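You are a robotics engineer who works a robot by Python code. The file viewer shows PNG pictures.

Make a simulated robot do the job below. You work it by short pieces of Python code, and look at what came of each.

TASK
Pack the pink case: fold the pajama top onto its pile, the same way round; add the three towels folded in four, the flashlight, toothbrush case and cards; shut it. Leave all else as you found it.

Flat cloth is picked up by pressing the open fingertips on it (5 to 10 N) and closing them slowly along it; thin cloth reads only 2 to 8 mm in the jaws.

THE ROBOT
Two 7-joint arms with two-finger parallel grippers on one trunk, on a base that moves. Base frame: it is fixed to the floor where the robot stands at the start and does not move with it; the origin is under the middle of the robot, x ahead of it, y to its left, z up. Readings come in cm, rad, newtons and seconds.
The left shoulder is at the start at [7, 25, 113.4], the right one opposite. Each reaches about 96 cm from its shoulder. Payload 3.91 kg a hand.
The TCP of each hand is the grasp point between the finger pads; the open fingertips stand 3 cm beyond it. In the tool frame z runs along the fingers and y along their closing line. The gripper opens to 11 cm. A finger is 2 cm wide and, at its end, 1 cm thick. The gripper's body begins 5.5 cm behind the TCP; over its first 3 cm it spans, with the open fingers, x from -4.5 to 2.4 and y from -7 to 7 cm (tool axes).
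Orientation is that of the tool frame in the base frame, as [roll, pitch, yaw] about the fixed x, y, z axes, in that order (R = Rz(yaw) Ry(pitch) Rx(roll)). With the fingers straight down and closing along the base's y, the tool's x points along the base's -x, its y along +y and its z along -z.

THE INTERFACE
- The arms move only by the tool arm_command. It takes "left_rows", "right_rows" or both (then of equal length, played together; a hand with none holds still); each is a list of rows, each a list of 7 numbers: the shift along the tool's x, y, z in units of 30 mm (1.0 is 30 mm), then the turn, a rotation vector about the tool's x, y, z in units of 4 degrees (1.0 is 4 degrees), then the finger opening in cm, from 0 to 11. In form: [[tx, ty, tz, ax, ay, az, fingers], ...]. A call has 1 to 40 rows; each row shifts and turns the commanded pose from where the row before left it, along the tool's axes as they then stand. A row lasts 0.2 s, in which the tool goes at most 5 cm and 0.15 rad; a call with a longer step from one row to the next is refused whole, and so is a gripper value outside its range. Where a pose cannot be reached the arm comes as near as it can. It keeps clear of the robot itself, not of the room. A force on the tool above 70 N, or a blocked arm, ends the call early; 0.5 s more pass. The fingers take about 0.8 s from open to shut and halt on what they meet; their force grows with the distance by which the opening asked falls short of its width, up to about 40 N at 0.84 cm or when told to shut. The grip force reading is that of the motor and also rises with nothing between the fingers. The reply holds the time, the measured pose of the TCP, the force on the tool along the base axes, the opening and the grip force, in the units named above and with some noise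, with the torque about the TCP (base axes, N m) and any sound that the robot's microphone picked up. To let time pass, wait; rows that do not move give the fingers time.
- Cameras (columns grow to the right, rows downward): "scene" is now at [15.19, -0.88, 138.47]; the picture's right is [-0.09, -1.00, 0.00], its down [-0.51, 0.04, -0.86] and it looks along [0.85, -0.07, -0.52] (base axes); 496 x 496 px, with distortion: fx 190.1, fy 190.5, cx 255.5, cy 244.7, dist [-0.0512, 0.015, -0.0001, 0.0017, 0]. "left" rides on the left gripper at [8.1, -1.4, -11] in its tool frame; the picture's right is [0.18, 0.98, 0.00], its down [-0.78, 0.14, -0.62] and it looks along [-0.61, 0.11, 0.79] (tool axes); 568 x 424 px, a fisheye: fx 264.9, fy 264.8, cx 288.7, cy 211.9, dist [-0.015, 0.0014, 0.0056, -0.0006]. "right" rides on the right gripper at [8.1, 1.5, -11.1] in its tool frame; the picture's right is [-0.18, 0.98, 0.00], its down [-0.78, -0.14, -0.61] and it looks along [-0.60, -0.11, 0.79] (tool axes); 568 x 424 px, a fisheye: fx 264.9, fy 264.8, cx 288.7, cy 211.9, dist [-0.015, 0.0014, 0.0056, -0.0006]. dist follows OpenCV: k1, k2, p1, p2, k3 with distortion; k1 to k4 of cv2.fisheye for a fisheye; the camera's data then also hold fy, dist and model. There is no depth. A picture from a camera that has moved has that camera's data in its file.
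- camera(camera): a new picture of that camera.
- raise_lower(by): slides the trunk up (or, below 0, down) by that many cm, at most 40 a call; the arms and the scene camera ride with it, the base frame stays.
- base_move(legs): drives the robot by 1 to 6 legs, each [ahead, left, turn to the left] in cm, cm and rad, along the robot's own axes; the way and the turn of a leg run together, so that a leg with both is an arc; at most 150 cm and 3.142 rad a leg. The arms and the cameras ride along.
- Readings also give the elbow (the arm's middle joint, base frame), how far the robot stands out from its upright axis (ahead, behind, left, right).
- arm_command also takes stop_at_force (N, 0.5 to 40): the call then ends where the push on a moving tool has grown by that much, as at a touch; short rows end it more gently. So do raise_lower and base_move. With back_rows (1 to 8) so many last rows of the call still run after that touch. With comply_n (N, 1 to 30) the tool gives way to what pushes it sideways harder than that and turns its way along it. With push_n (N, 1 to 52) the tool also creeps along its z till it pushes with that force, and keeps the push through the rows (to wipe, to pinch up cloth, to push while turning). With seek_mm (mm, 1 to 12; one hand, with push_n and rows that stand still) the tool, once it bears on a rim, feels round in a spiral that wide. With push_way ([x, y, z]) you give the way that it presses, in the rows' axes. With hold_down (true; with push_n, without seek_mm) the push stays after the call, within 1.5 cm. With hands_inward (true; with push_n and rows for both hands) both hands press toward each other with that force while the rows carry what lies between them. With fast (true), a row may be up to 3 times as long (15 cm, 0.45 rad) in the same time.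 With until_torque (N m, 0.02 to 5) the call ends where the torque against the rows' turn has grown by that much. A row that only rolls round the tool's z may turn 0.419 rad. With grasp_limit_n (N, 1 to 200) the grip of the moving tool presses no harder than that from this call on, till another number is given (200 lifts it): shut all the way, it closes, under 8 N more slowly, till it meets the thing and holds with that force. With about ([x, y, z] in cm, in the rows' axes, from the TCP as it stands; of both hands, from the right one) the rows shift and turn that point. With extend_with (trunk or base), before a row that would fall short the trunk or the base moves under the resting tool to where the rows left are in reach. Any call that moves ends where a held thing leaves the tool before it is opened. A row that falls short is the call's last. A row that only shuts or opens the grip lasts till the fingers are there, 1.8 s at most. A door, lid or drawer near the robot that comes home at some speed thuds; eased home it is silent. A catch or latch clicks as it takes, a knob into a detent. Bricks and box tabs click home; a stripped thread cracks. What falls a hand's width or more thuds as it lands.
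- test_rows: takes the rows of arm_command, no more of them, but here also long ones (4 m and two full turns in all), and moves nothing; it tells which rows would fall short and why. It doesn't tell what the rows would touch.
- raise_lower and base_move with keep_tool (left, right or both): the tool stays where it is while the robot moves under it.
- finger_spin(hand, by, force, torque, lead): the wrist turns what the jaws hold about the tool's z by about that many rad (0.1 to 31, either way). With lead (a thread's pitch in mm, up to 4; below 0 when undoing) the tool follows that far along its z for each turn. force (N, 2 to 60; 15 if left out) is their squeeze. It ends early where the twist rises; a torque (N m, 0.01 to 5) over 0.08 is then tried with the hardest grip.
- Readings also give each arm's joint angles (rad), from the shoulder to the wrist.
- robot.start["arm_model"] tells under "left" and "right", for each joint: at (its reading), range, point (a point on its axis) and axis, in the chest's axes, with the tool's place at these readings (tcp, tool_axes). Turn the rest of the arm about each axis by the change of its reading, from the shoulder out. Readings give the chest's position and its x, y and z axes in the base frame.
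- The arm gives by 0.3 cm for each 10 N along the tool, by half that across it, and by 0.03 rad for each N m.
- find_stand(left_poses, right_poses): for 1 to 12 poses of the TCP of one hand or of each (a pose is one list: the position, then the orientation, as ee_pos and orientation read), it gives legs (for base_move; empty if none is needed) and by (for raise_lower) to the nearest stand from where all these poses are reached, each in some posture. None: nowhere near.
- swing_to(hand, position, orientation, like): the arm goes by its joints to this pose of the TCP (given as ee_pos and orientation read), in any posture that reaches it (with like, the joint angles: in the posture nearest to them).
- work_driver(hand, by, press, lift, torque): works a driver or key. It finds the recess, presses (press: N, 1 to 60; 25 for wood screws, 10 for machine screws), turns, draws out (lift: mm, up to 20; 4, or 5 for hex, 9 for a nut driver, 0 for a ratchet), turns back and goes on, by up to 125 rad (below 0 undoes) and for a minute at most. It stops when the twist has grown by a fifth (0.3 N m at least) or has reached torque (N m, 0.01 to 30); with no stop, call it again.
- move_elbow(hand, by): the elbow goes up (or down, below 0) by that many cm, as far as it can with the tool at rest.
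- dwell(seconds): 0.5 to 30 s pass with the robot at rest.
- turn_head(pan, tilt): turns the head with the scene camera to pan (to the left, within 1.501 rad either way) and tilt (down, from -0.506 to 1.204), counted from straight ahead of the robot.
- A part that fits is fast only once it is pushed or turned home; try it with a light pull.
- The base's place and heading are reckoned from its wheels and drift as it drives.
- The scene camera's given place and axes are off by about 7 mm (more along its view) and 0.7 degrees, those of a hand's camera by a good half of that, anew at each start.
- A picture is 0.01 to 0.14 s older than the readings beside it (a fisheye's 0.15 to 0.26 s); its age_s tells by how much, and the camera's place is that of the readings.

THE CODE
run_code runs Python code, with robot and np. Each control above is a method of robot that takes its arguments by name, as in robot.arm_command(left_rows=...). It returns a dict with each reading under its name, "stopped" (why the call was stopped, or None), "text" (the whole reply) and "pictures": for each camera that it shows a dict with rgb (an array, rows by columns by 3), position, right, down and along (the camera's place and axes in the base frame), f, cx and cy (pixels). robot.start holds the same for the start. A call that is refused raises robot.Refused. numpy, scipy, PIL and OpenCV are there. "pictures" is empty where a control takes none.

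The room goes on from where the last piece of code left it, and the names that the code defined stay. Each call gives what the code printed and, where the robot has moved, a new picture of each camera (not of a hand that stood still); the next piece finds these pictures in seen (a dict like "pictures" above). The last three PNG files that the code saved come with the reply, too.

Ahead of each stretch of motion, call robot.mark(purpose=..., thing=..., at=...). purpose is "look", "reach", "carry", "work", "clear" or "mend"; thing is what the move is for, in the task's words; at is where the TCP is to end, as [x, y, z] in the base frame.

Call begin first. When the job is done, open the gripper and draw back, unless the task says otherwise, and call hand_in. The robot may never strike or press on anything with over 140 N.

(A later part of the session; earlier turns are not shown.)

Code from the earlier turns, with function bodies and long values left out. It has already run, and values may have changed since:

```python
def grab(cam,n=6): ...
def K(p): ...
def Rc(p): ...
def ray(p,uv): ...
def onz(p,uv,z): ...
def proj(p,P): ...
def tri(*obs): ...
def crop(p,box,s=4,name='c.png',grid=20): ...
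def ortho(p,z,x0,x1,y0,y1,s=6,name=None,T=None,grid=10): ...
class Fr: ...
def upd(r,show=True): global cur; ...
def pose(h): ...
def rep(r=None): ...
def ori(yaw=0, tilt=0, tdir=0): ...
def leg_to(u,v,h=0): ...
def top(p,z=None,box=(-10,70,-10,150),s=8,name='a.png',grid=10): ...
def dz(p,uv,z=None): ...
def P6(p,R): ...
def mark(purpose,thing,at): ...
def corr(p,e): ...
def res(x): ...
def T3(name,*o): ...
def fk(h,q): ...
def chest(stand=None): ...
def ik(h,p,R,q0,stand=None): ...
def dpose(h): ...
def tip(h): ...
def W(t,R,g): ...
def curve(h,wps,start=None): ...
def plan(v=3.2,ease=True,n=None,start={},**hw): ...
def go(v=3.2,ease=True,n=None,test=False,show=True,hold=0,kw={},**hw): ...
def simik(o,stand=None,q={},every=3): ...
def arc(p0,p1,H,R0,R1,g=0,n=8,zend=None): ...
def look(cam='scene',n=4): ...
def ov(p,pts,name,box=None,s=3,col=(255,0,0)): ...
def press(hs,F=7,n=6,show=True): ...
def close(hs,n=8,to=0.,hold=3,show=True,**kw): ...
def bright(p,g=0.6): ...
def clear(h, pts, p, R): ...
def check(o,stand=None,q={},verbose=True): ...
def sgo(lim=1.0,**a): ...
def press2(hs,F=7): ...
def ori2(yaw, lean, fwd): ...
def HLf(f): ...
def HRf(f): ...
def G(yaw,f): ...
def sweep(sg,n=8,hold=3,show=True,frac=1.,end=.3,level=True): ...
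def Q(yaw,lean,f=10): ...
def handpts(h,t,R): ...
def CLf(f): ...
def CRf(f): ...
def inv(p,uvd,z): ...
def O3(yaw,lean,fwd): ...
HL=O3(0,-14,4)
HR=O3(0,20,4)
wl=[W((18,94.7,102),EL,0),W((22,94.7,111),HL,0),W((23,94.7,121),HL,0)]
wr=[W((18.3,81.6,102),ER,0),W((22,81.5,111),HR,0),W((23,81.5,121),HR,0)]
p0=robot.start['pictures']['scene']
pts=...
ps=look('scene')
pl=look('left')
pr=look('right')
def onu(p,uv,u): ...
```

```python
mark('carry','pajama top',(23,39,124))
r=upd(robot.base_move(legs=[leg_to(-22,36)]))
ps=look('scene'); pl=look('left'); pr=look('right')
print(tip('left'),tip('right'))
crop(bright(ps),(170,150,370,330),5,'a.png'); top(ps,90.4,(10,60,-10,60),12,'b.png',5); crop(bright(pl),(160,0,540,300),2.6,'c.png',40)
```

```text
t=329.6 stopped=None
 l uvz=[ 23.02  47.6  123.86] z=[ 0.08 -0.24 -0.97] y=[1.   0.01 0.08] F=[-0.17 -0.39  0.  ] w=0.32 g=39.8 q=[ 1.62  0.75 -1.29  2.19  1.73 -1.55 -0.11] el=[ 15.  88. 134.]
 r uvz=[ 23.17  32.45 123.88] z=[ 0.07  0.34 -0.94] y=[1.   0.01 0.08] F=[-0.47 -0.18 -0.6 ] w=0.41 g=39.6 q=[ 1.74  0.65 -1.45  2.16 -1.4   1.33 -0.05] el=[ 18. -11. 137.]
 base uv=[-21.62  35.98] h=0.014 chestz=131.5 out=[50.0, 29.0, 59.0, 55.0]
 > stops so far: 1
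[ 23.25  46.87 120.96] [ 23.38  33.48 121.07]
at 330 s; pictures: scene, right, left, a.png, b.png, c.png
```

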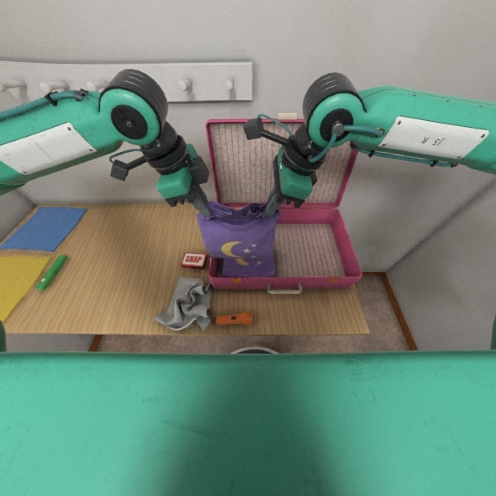

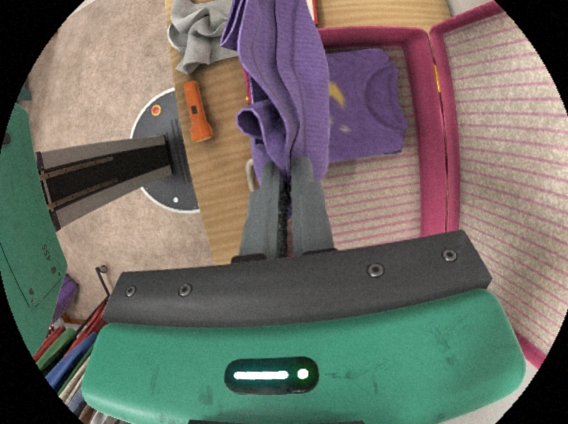

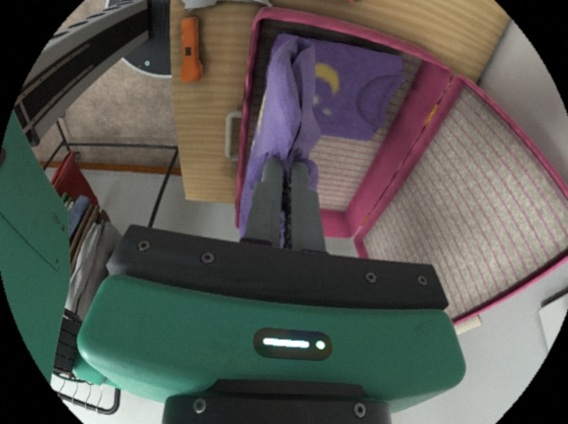

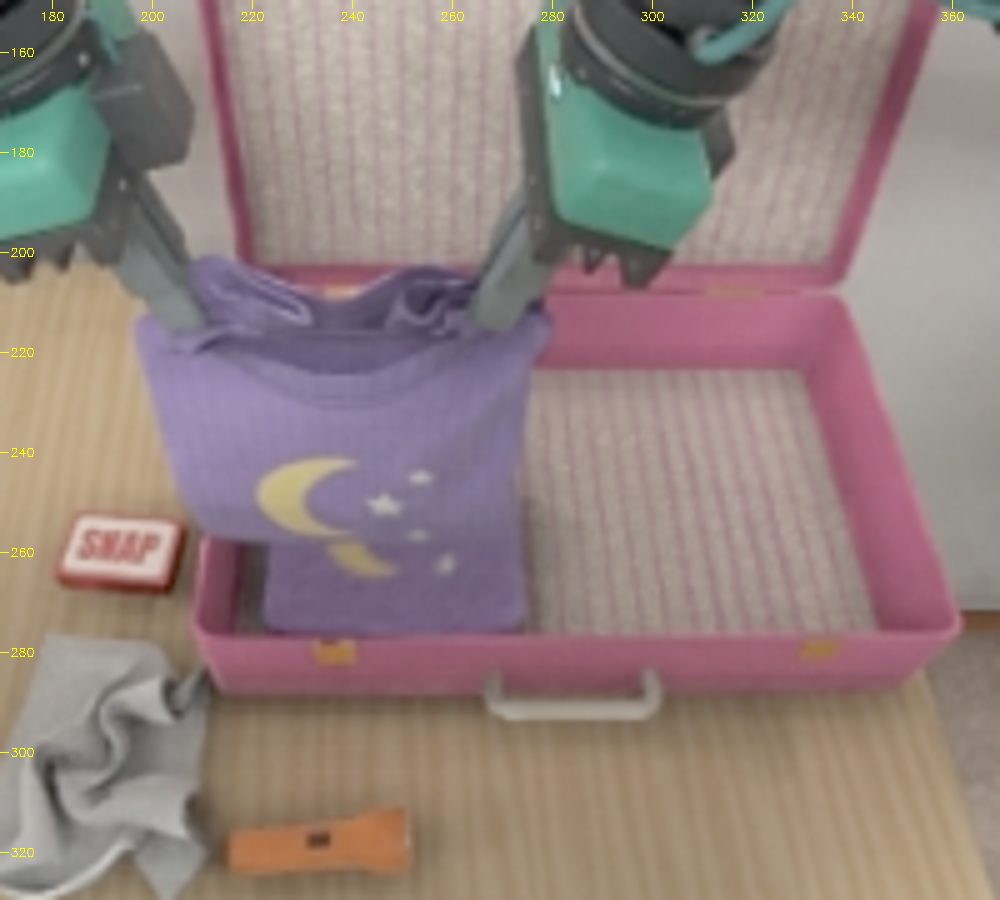

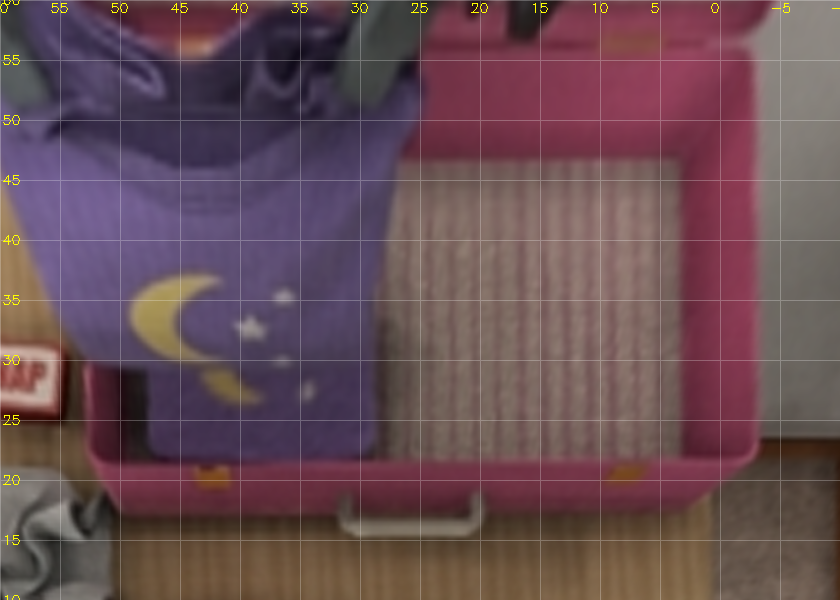

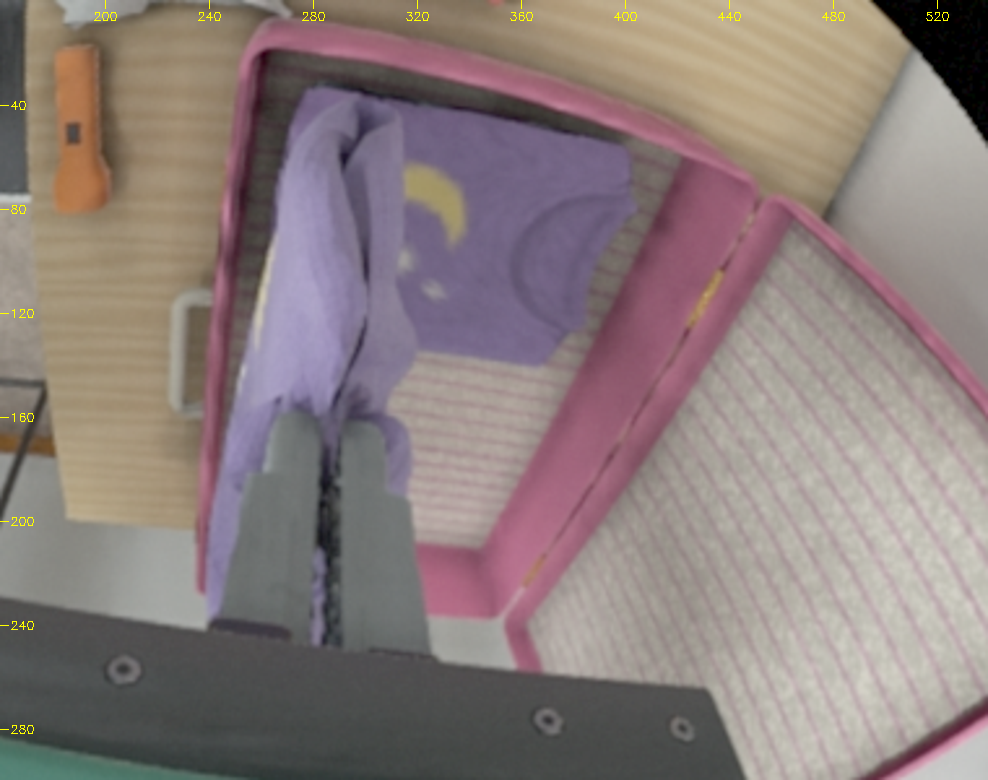

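```python
for uv in [(281,34),(401,56),(404,79),(368,139),(320,135)]: print('L pile',dz(pl,uv,90.4))
for uv in [(382,48),(404,112),(403,150),(330,163)]: print('R pile',dz(pr,uv,90.4))
for uv in [(223,275),(274,275)]: print('S pile',dz(ps,uv,90.4))
T3('far-left pile corner',(pl,(401,56)),(pr,(382,48)))
T3('near-left pile corner',(pl,(281,34)),(ps,(223,274)))
for uv in [(209,276),(361,276),(338,208)]: print('S rim',dz(ps,uv,96))
for uv in [(260,9),(450,71),(236,225),(354,236)]: print('L rim',dz(pl,uv,96))
T3('bl',(ps,(212,257)),(pl,(298,39)))
```

```text
L pile [23.13 47.76 90.4 ]
L pile [43.44 49.29 90.4 ]
L pile [45.85 45.26 90.4 ]
L pile [44.3  30.32 90.4 ]
L pile [34.23 29.12 90.4 ]
R pile [43.83 49.81 90.4 ]
R pile [46.12 37.23 90.4 ]
R pile [45.02 30.08 90.4 ]
R pile [30.64 29.41 90.4 ]
S pile [22.11 47.23 90.4 ]
S pile [22.19 28.95 90.4 ]
far-left pile corner [43.22 49.49 91.28] [0.22, 0.22]
near-left pile corner [23.17 47.48 89.12] [0.04, 0.04]
S rim [19.   50.75 96.  ]
S rim [19.05  0.88 96.  ]
S rim [50.59  0.65 96.  ]
L rim [19.54 52.35 96.  ]
L rim [49.87 51.38 96.  ]
L rim [19.43  3.55 96.  ]
L rim [50.95  2.82 96.  ]
bl [24.7  49.76 98.9 ] [0.3, 0.3]
at 330 s; pictures: none, as the robot has not moved
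```

```python
mark('carry','pajama top',(43,38.6,96))
vl,vr=45.3,31.8
pth=[(22.3,117),(22.4,112.2),(25,110),(30,105.8),(35.5,100.5)]
r=sgo(v=1.8,left=[W((u,vl,z),HL,0) for u,z in pth],right=[W((u,vr,z),HR,0) for u,z in pth])
ps=look('scene'); pl=look('left'); pr=look('right')
crop(bright(ps),(190,180,330,300),7,'a.png'); crop(bright(pl),(100,0,480,300),2.6,'b.png',40); crop(bright(pr),(100,0,480,300),2.6,'c.png',40)
```

```text
left {} ikerr 0.0 end q [ 1.33  0.62 -1.51  1.8   1.4  -1.28 -0.42] el [ 17.  84. 123.]
right {} ikerr 0.0 end q [ 1.42  0.61 -1.65  1.8  -1.66  1.09 -0.39] el [ 19.  -9. 126.]
arm gap 15.2 at 0
t=334.0 stopped=None
 l uvz=[ 35.25  45.86 103.4 ] z=[ 0.07 -0.24 -0.97] y=[ 1.   -0.    0.07] F=[-0.1  -0.57  0.4 ] w=0.32 g=39.6 q=[ 1.32  0.63 -1.5   1.82  1.39 -1.29 -0.42] el=[ 17.  84. 123.]
 r uvz=[ 35.27  30.67 103.26] z=[ 0.07  0.34 -0.94] y=[1.   0.   0.07] F=[-0.4  -0.37 -0.4 ] w=0.41 g=40.8 q=[ 1.41  0.62 -1.63  1.81 -1.68  1.1  -0.38] el=[ 19. -10. 126.]
 base uv=[-21.62  35.97] h=0.014 chestz=131.5 out=[62.0, 29.0, 54.0, 54.0]
 > left joints allow a turn about the tool's z of: [2.618, -3.491] | right joints allow a turn about the tool's z of: [3.316, -2.618] | stops so far: 1
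at 335 s; pictures: scene, right, left, a.png, b.png, c.png
```

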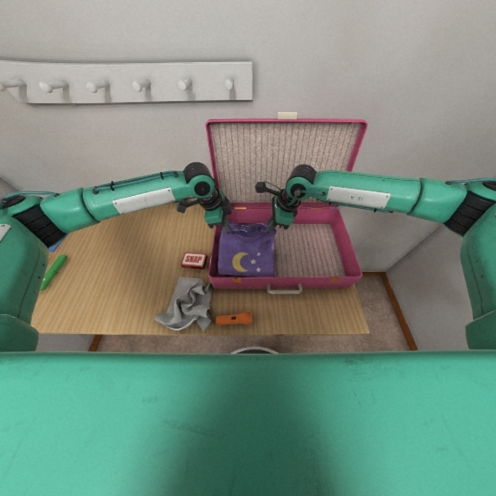

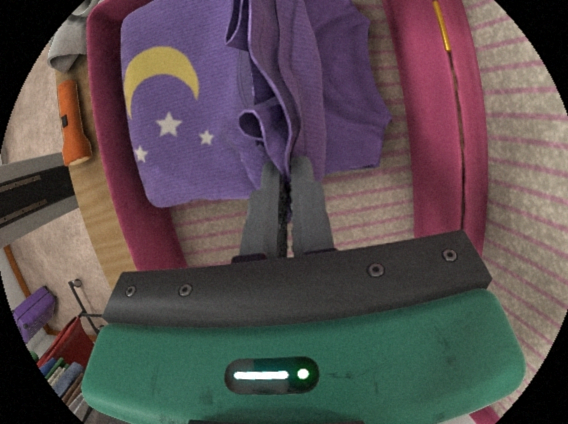

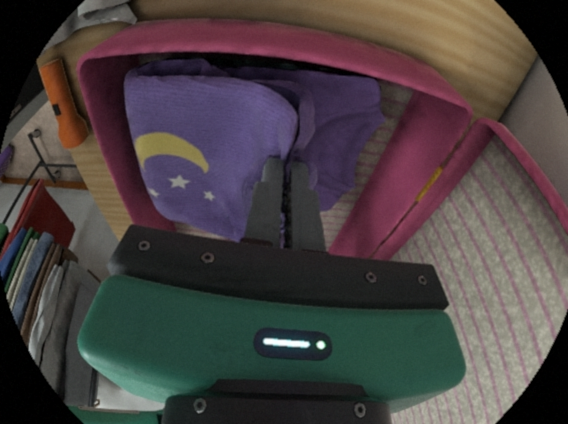

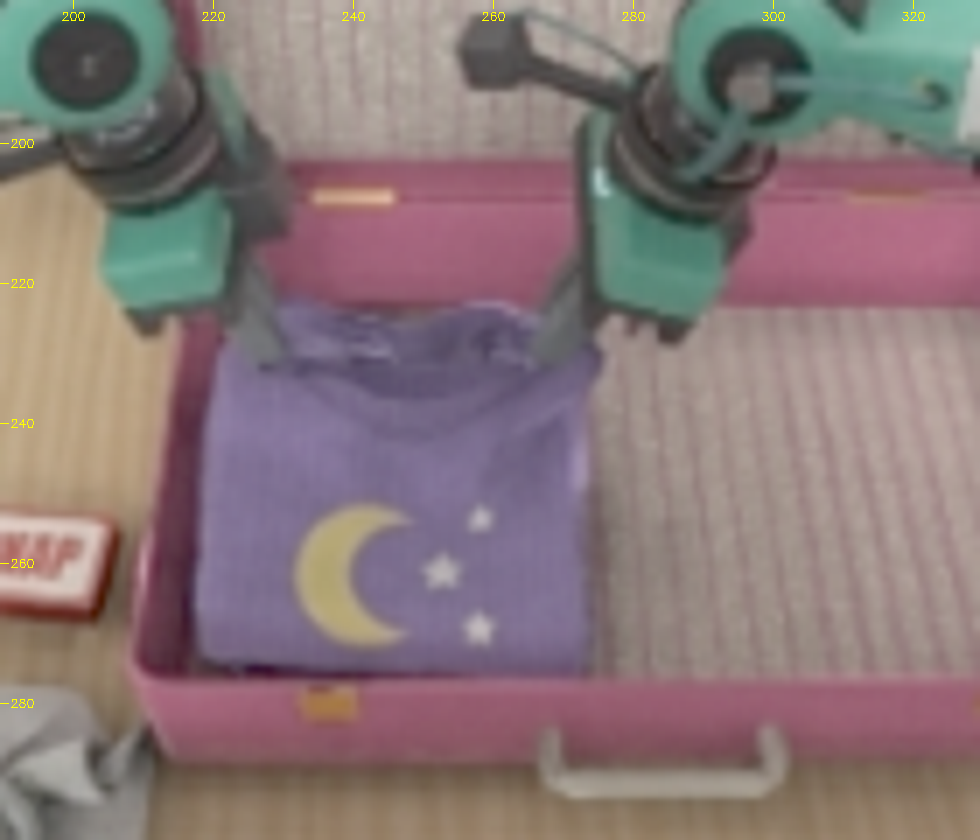

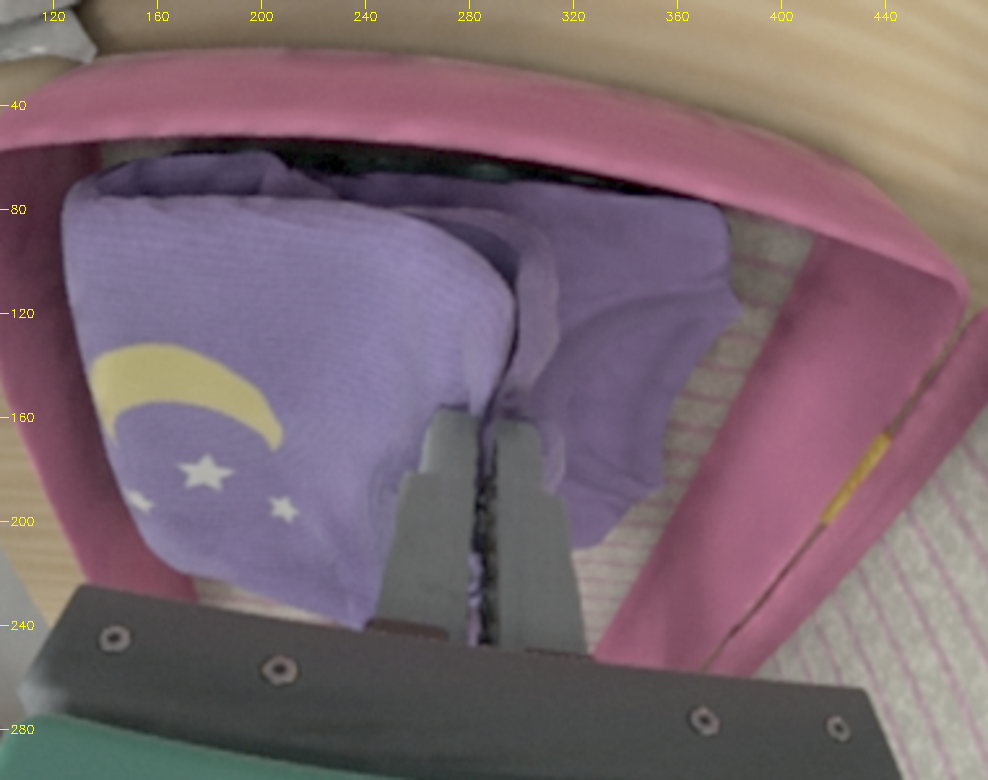

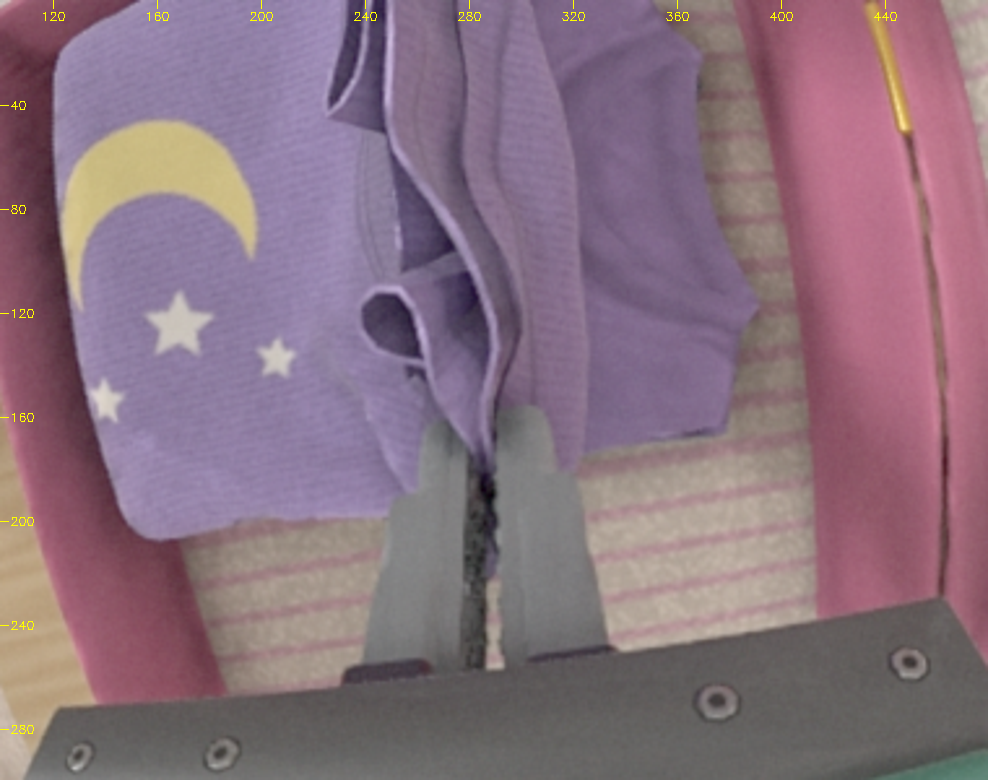

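```python
HL2=O3(0,-11,3); HR2=O3(0,18,3)
r=sgo(lim=-2,v=1.5,kw=dict(stop_at_force=6),left=[W((40,vl,96.3),HL,0),W((43.3,vl,92.7),HL2,0)],right=[W((40,vr,96.3),HR,0),W((43.3,vr,92.7),HR2,0)])
ps=look('scene'); pl=look('left'); pr=look('right')
crop(bright(ps),(190,180,330,300),7,'a.png'); crop(bright(pl),(60,0,480,300),2.4,'b.png',40); crop(bright(pr),(60,0,480,300),2.4,'c.png',40)
```

```text
left {'rim': (4.1, 10), 'lid': (-0.1, 10)} ikerr 0.0 end q [ 1.26  0.47 -1.54  1.43  1.38 -1.24 -0.63] el [ 20.  78. 120.]
right {'rim': (3.0, 10), 'lid': (-0.5, 10)} ikerr 0.0 end q [ 1.32  0.47 -1.65  1.43 -1.63  1.06 -0.62] el [ 21.  -4. 122.]
arm gap 15.0 at 10
t=340.2 stopped=None
 l uvz=[43.08 45.87 95.73] z=[ 0.05 -0.19 -0.98] y=[1.   0.01 0.05] F=[-1.13 -0.97  2.1 ] w=0.32 g=40.2 q=[ 1.26  0.48 -1.54  1.45  1.37 -1.24 -0.61] el=[ 19.  79. 120.]
 r uvz=[43.11 30.75 95.61] z=[ 0.05  0.31 -0.95] y=[ 1.   -0.    0.05] F=[-1.13 -0.11  0.7 ] w=0.41 g=40.1 q=[ 1.33  0.47 -1.66  1.45 -1.63  1.05 -0.61] el=[ 21.  -5. 122.]
 base uv=[-21.62  35.97] h=0.014 chestz=131.5 out=[70.0, 29.0, 49.0, 49.0]
 > left joints allow a turn about the tool's z of: [2.269, -3.665] | right joints allow a turn about the tool's z of: [3.665, -2.269] | stops so far: 1
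at 341 s; pictures: scene, right, left, a.png, b.png, c.png
```

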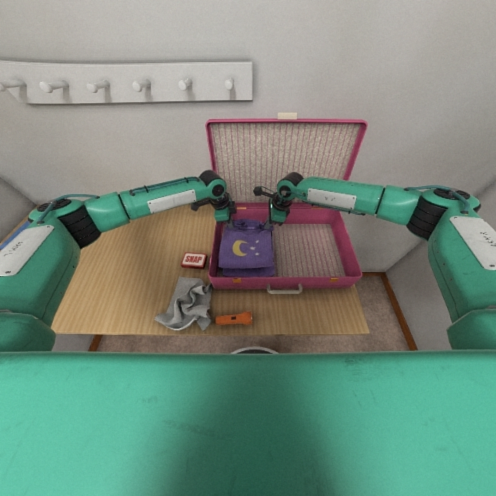

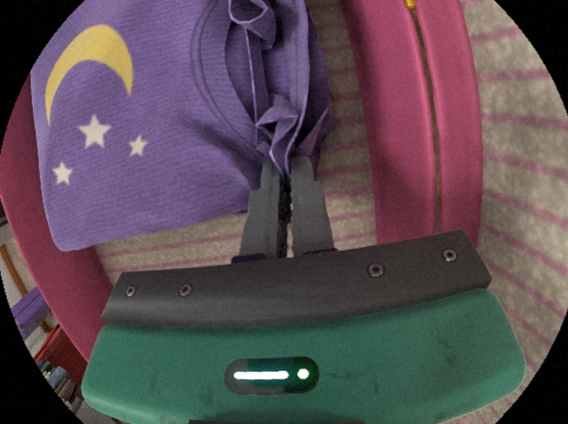

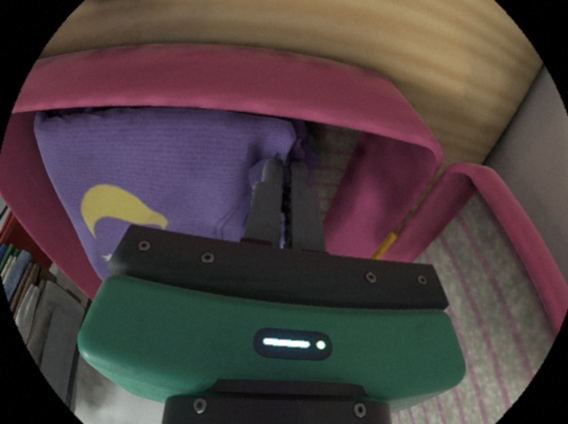

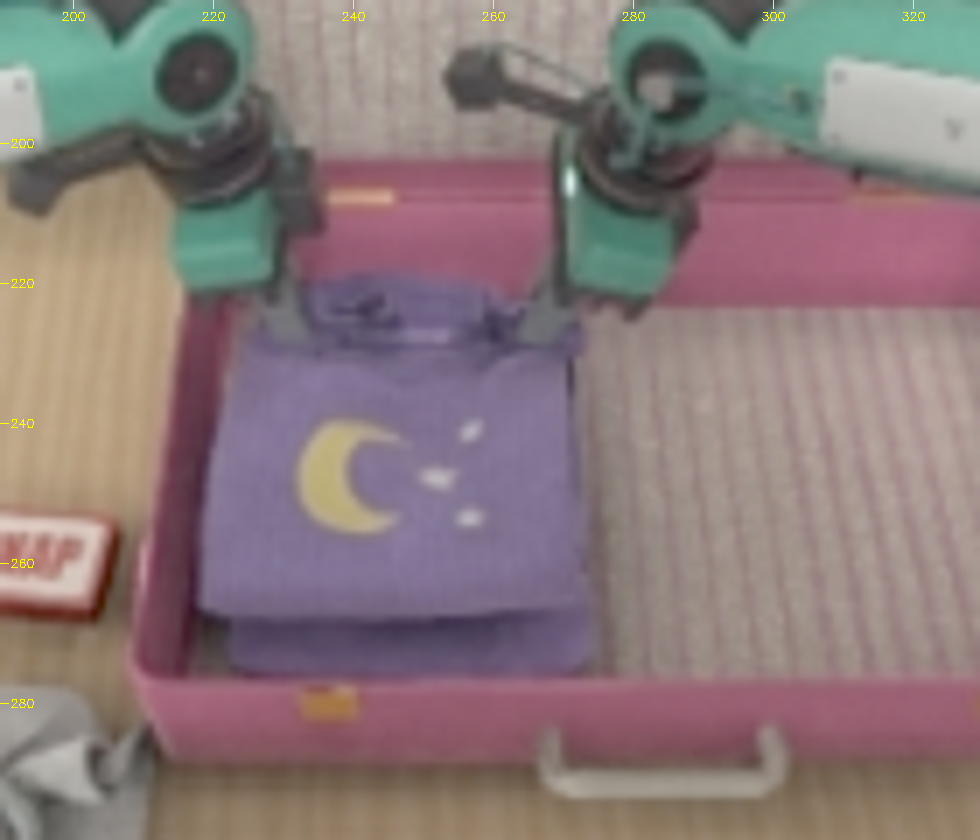

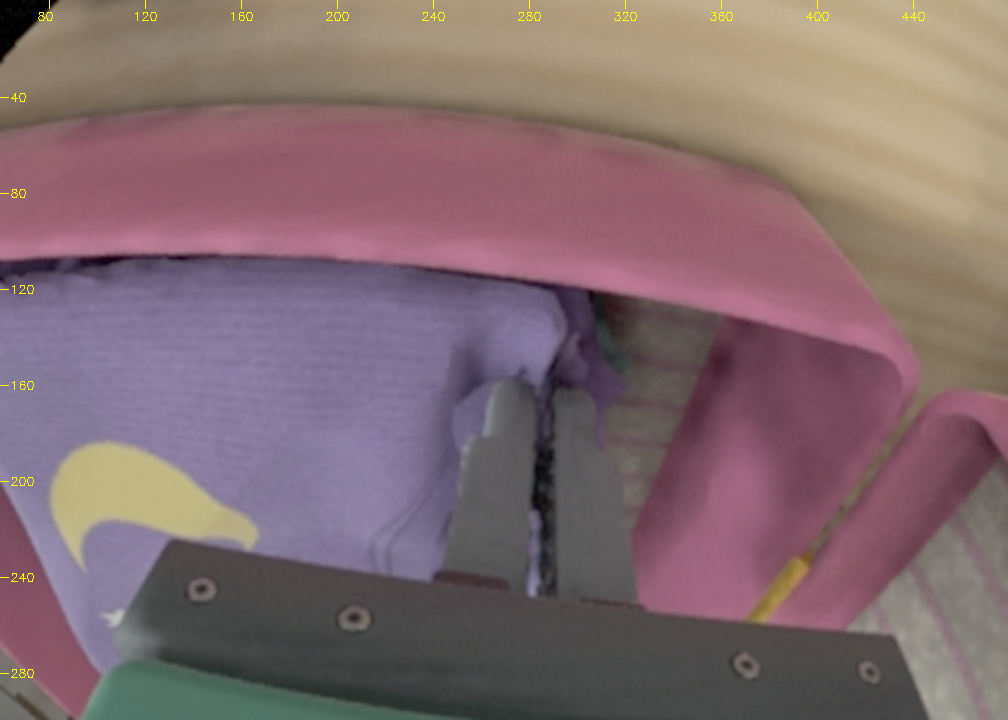

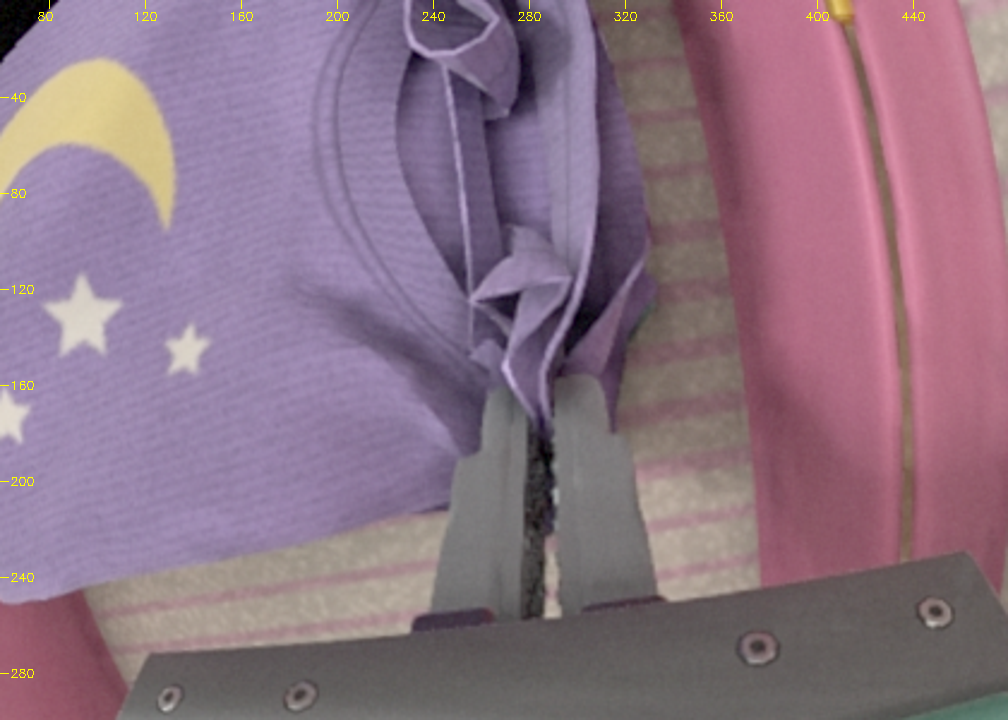

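```python
T3('fold right',(ps,(272,266)),(pr,(60,249)))
T3('fold left',(ps,(218.5,266)),(pl,(36,116)))
T3('big star',(ps,(252,247.7)),(pr,(94,133)))
T3('near star',(ps,(256.7,253.7)),(pr,(62,174)))
T3('far star',(ps,(256.7,241)),(pr,(137,146)))
T3('moon tip',(pl,(167,222)),(pr,(129,95)))
print(dz(ps,(250,275),90.4),dz(ps,(250,275),91.3),dz(pr,(329,112),90.5),dz(pl,(320,162),90.5))
```

```text
fold right [23.56 30.1  94.5 ] [0.21, 0.21]
fold left [24.73 48.65 92.38] [0.14, 0.14]
big star [31.46 37.28 94.18] [0.42, 0.42]
near star [28.19 35.53 95.15] [0.38, 0.38]
far star [34.61 35.49 93.98] [0.37, 0.37]
moon tip [34.7  39.3  93.32] [0.28, 0.28]
[22.17 37.52 90.4 ] [21.73 37.49 91.3 ] [46.69 35.28 90.5 ] [46.04 44.89 90.5 ]
at 341 s; pictures: none, as the robot has not moved
```

```python
r=sgo(lim=-2,n=4,ease=False,show=False,left=[W((42.1,vl,92.7),HL2,0)],right=[W((42.1,vr,92.7),HR2,0)])
mark('clear','pajama top',(42,38.6,101))
close(['left','right'],n=4,to=2.4,hold=1,show=False)
r=sgo(lim=-2,v=1.5,left=[W((42.6,vl+.3,95),HL2,2.6),W((42.8,vl+1,99),HL2,2.6)],right=[W((42.6,vr-.5,95),HR2,2.6),W((42.8,vr-1.5,99),HR2,2.6)])
ps=look('scene'); pl=look('left'); pr=look('right')
crop(bright(ps),(190,180,330,300),7,'a.png'); crop(bright(pl),(60,0,480,300),2.4,'b.png',40); crop(bright(pr),(60,0,480,300),2.4,'c.png',40)
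```

```text
left {'rim': (4.1, 4), 'lid': (0.0, 0)} ikerr 0.0 end q [ 1.25  0.49 -1.55  1.48  1.37 -1.23 -0.6 ] el [ 19.  79. 120.]
right {'rim': (3.0, 4), 'lid': (-0.4, 0)} ikerr 0.0 end q [ 1.32  0.48 -1.67  1.47 -1.64  1.05 -0.59] el [ 21.  -5. 122.]
arm gap 15.0 at 4
left {'rim': (4.1, 0), 'lid': (0.9, 0)} ikerr 0.0 end q [ 1.33  0.52 -1.5   1.52  1.43 -1.32 -0.6 ] el [ 20.  80. 123.]
right {'rim': (3.0, 0), 'lid': (0.7, 1)} ikerr 0.0 end q [ 1.4   0.53 -1.62  1.53 -1.58  1.13 -0.59] el [ 21.  -7. 125.]
arm gap 15.0 at 0
t=347.1 stopped=None
 l uvz=[ 42.6   46.85 101.96] z=[ 0.05 -0.19 -0.98] y=[ 1.   -0.    0.05] F=[-0.19 -0.07  0.2 ] w=2.71 g=0.2 q=[ 1.34  0.53 -1.51  1.54  1.43 -1.32 -0.59] el=[ 19.  80. 124.]
 r uvz=[ 42.59  29.39 101.93] z=[ 0.05  0.31 -0.95] y=[1.   0.   0.05] F=[-0.27 -0.42 -0.2 ] w=2.67 g=0.0 q=[ 1.41  0.53 -1.63  1.54 -1.58  1.13 -0.58] el=[ 21.  -7. 126.]
 base uv=[-21.62  35.97] h=0.014 chestz=131.6 out=[70.0, 29.0, 51.0, 51.0]
 > left joints allow a turn about the tool's z of: [2.269, -3.665] | right joints allow a turn about the tool's z of: [3.491, -2.269] | stops so far: 1
at 347 s; pictures: scene, right, left, a.png, b.png, c.png
```

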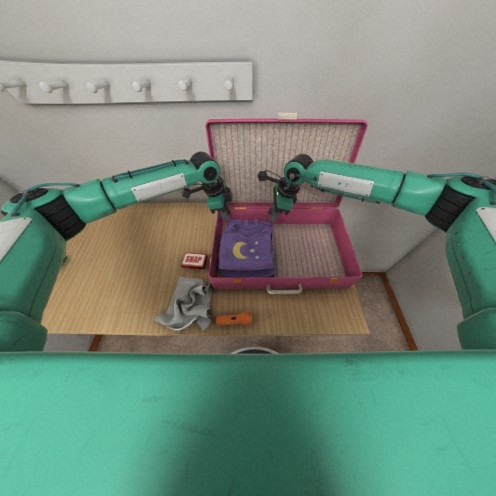

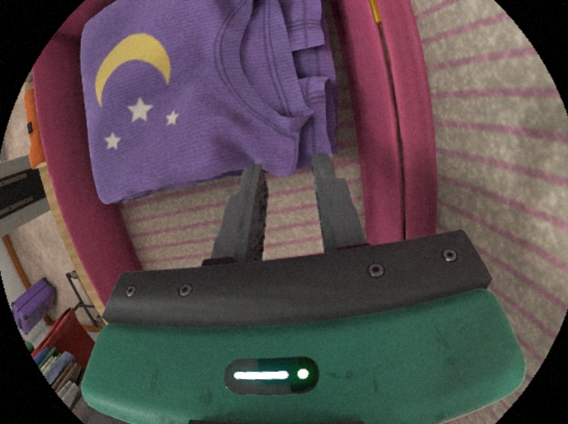

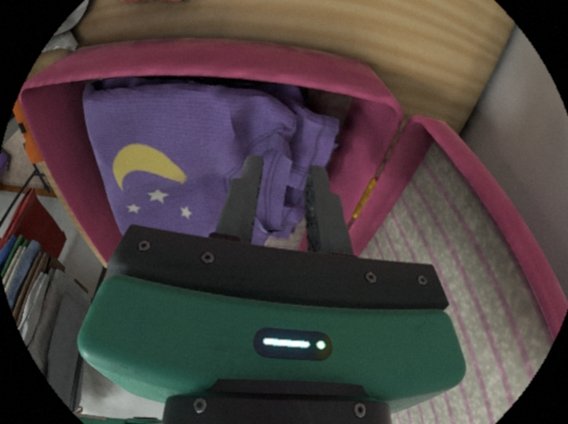

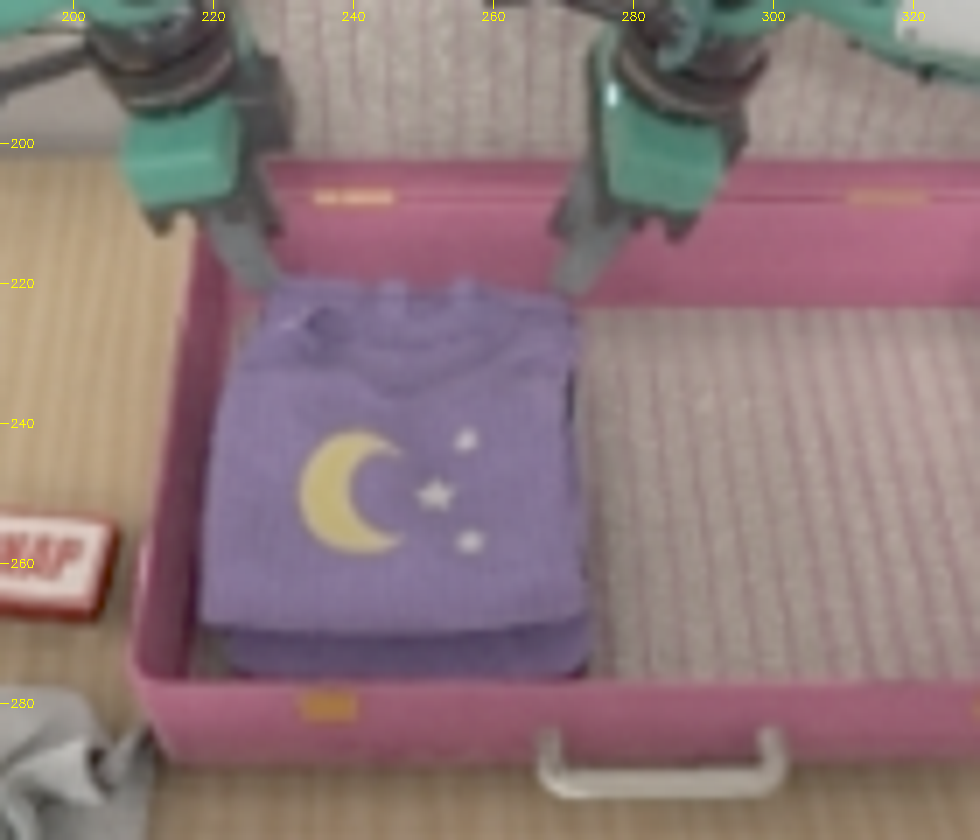

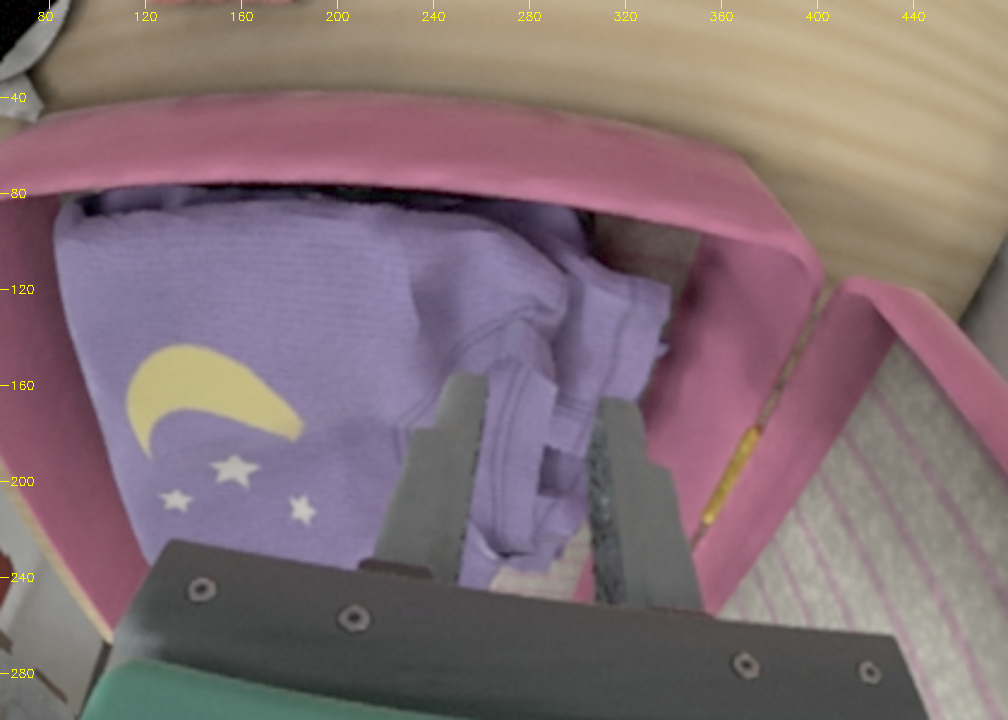

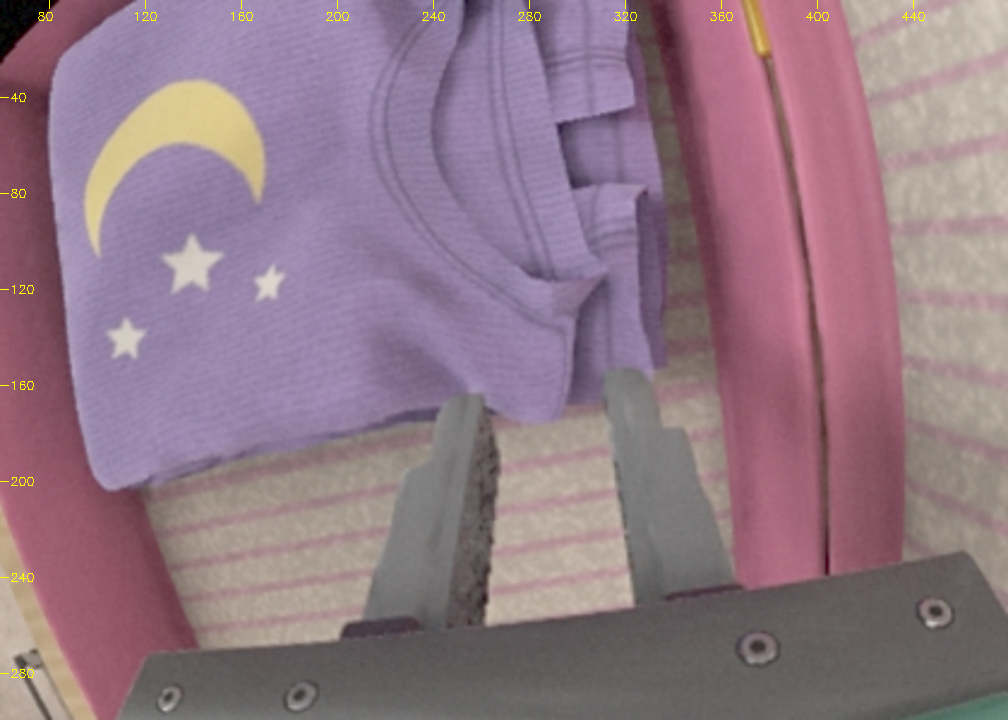

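```python
ps=look('scene',10)
top(ps,87.5,(-2,40,35,85),20,'a.png',5)
crop(ps,(145,240,255,340),9,'b.png',10)
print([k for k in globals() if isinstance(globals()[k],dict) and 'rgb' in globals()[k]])
```

```text
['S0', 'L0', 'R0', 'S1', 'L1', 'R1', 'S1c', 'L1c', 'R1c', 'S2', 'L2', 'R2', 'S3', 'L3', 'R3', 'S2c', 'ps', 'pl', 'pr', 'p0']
at 347 s; pictures: a.png, b.png
```

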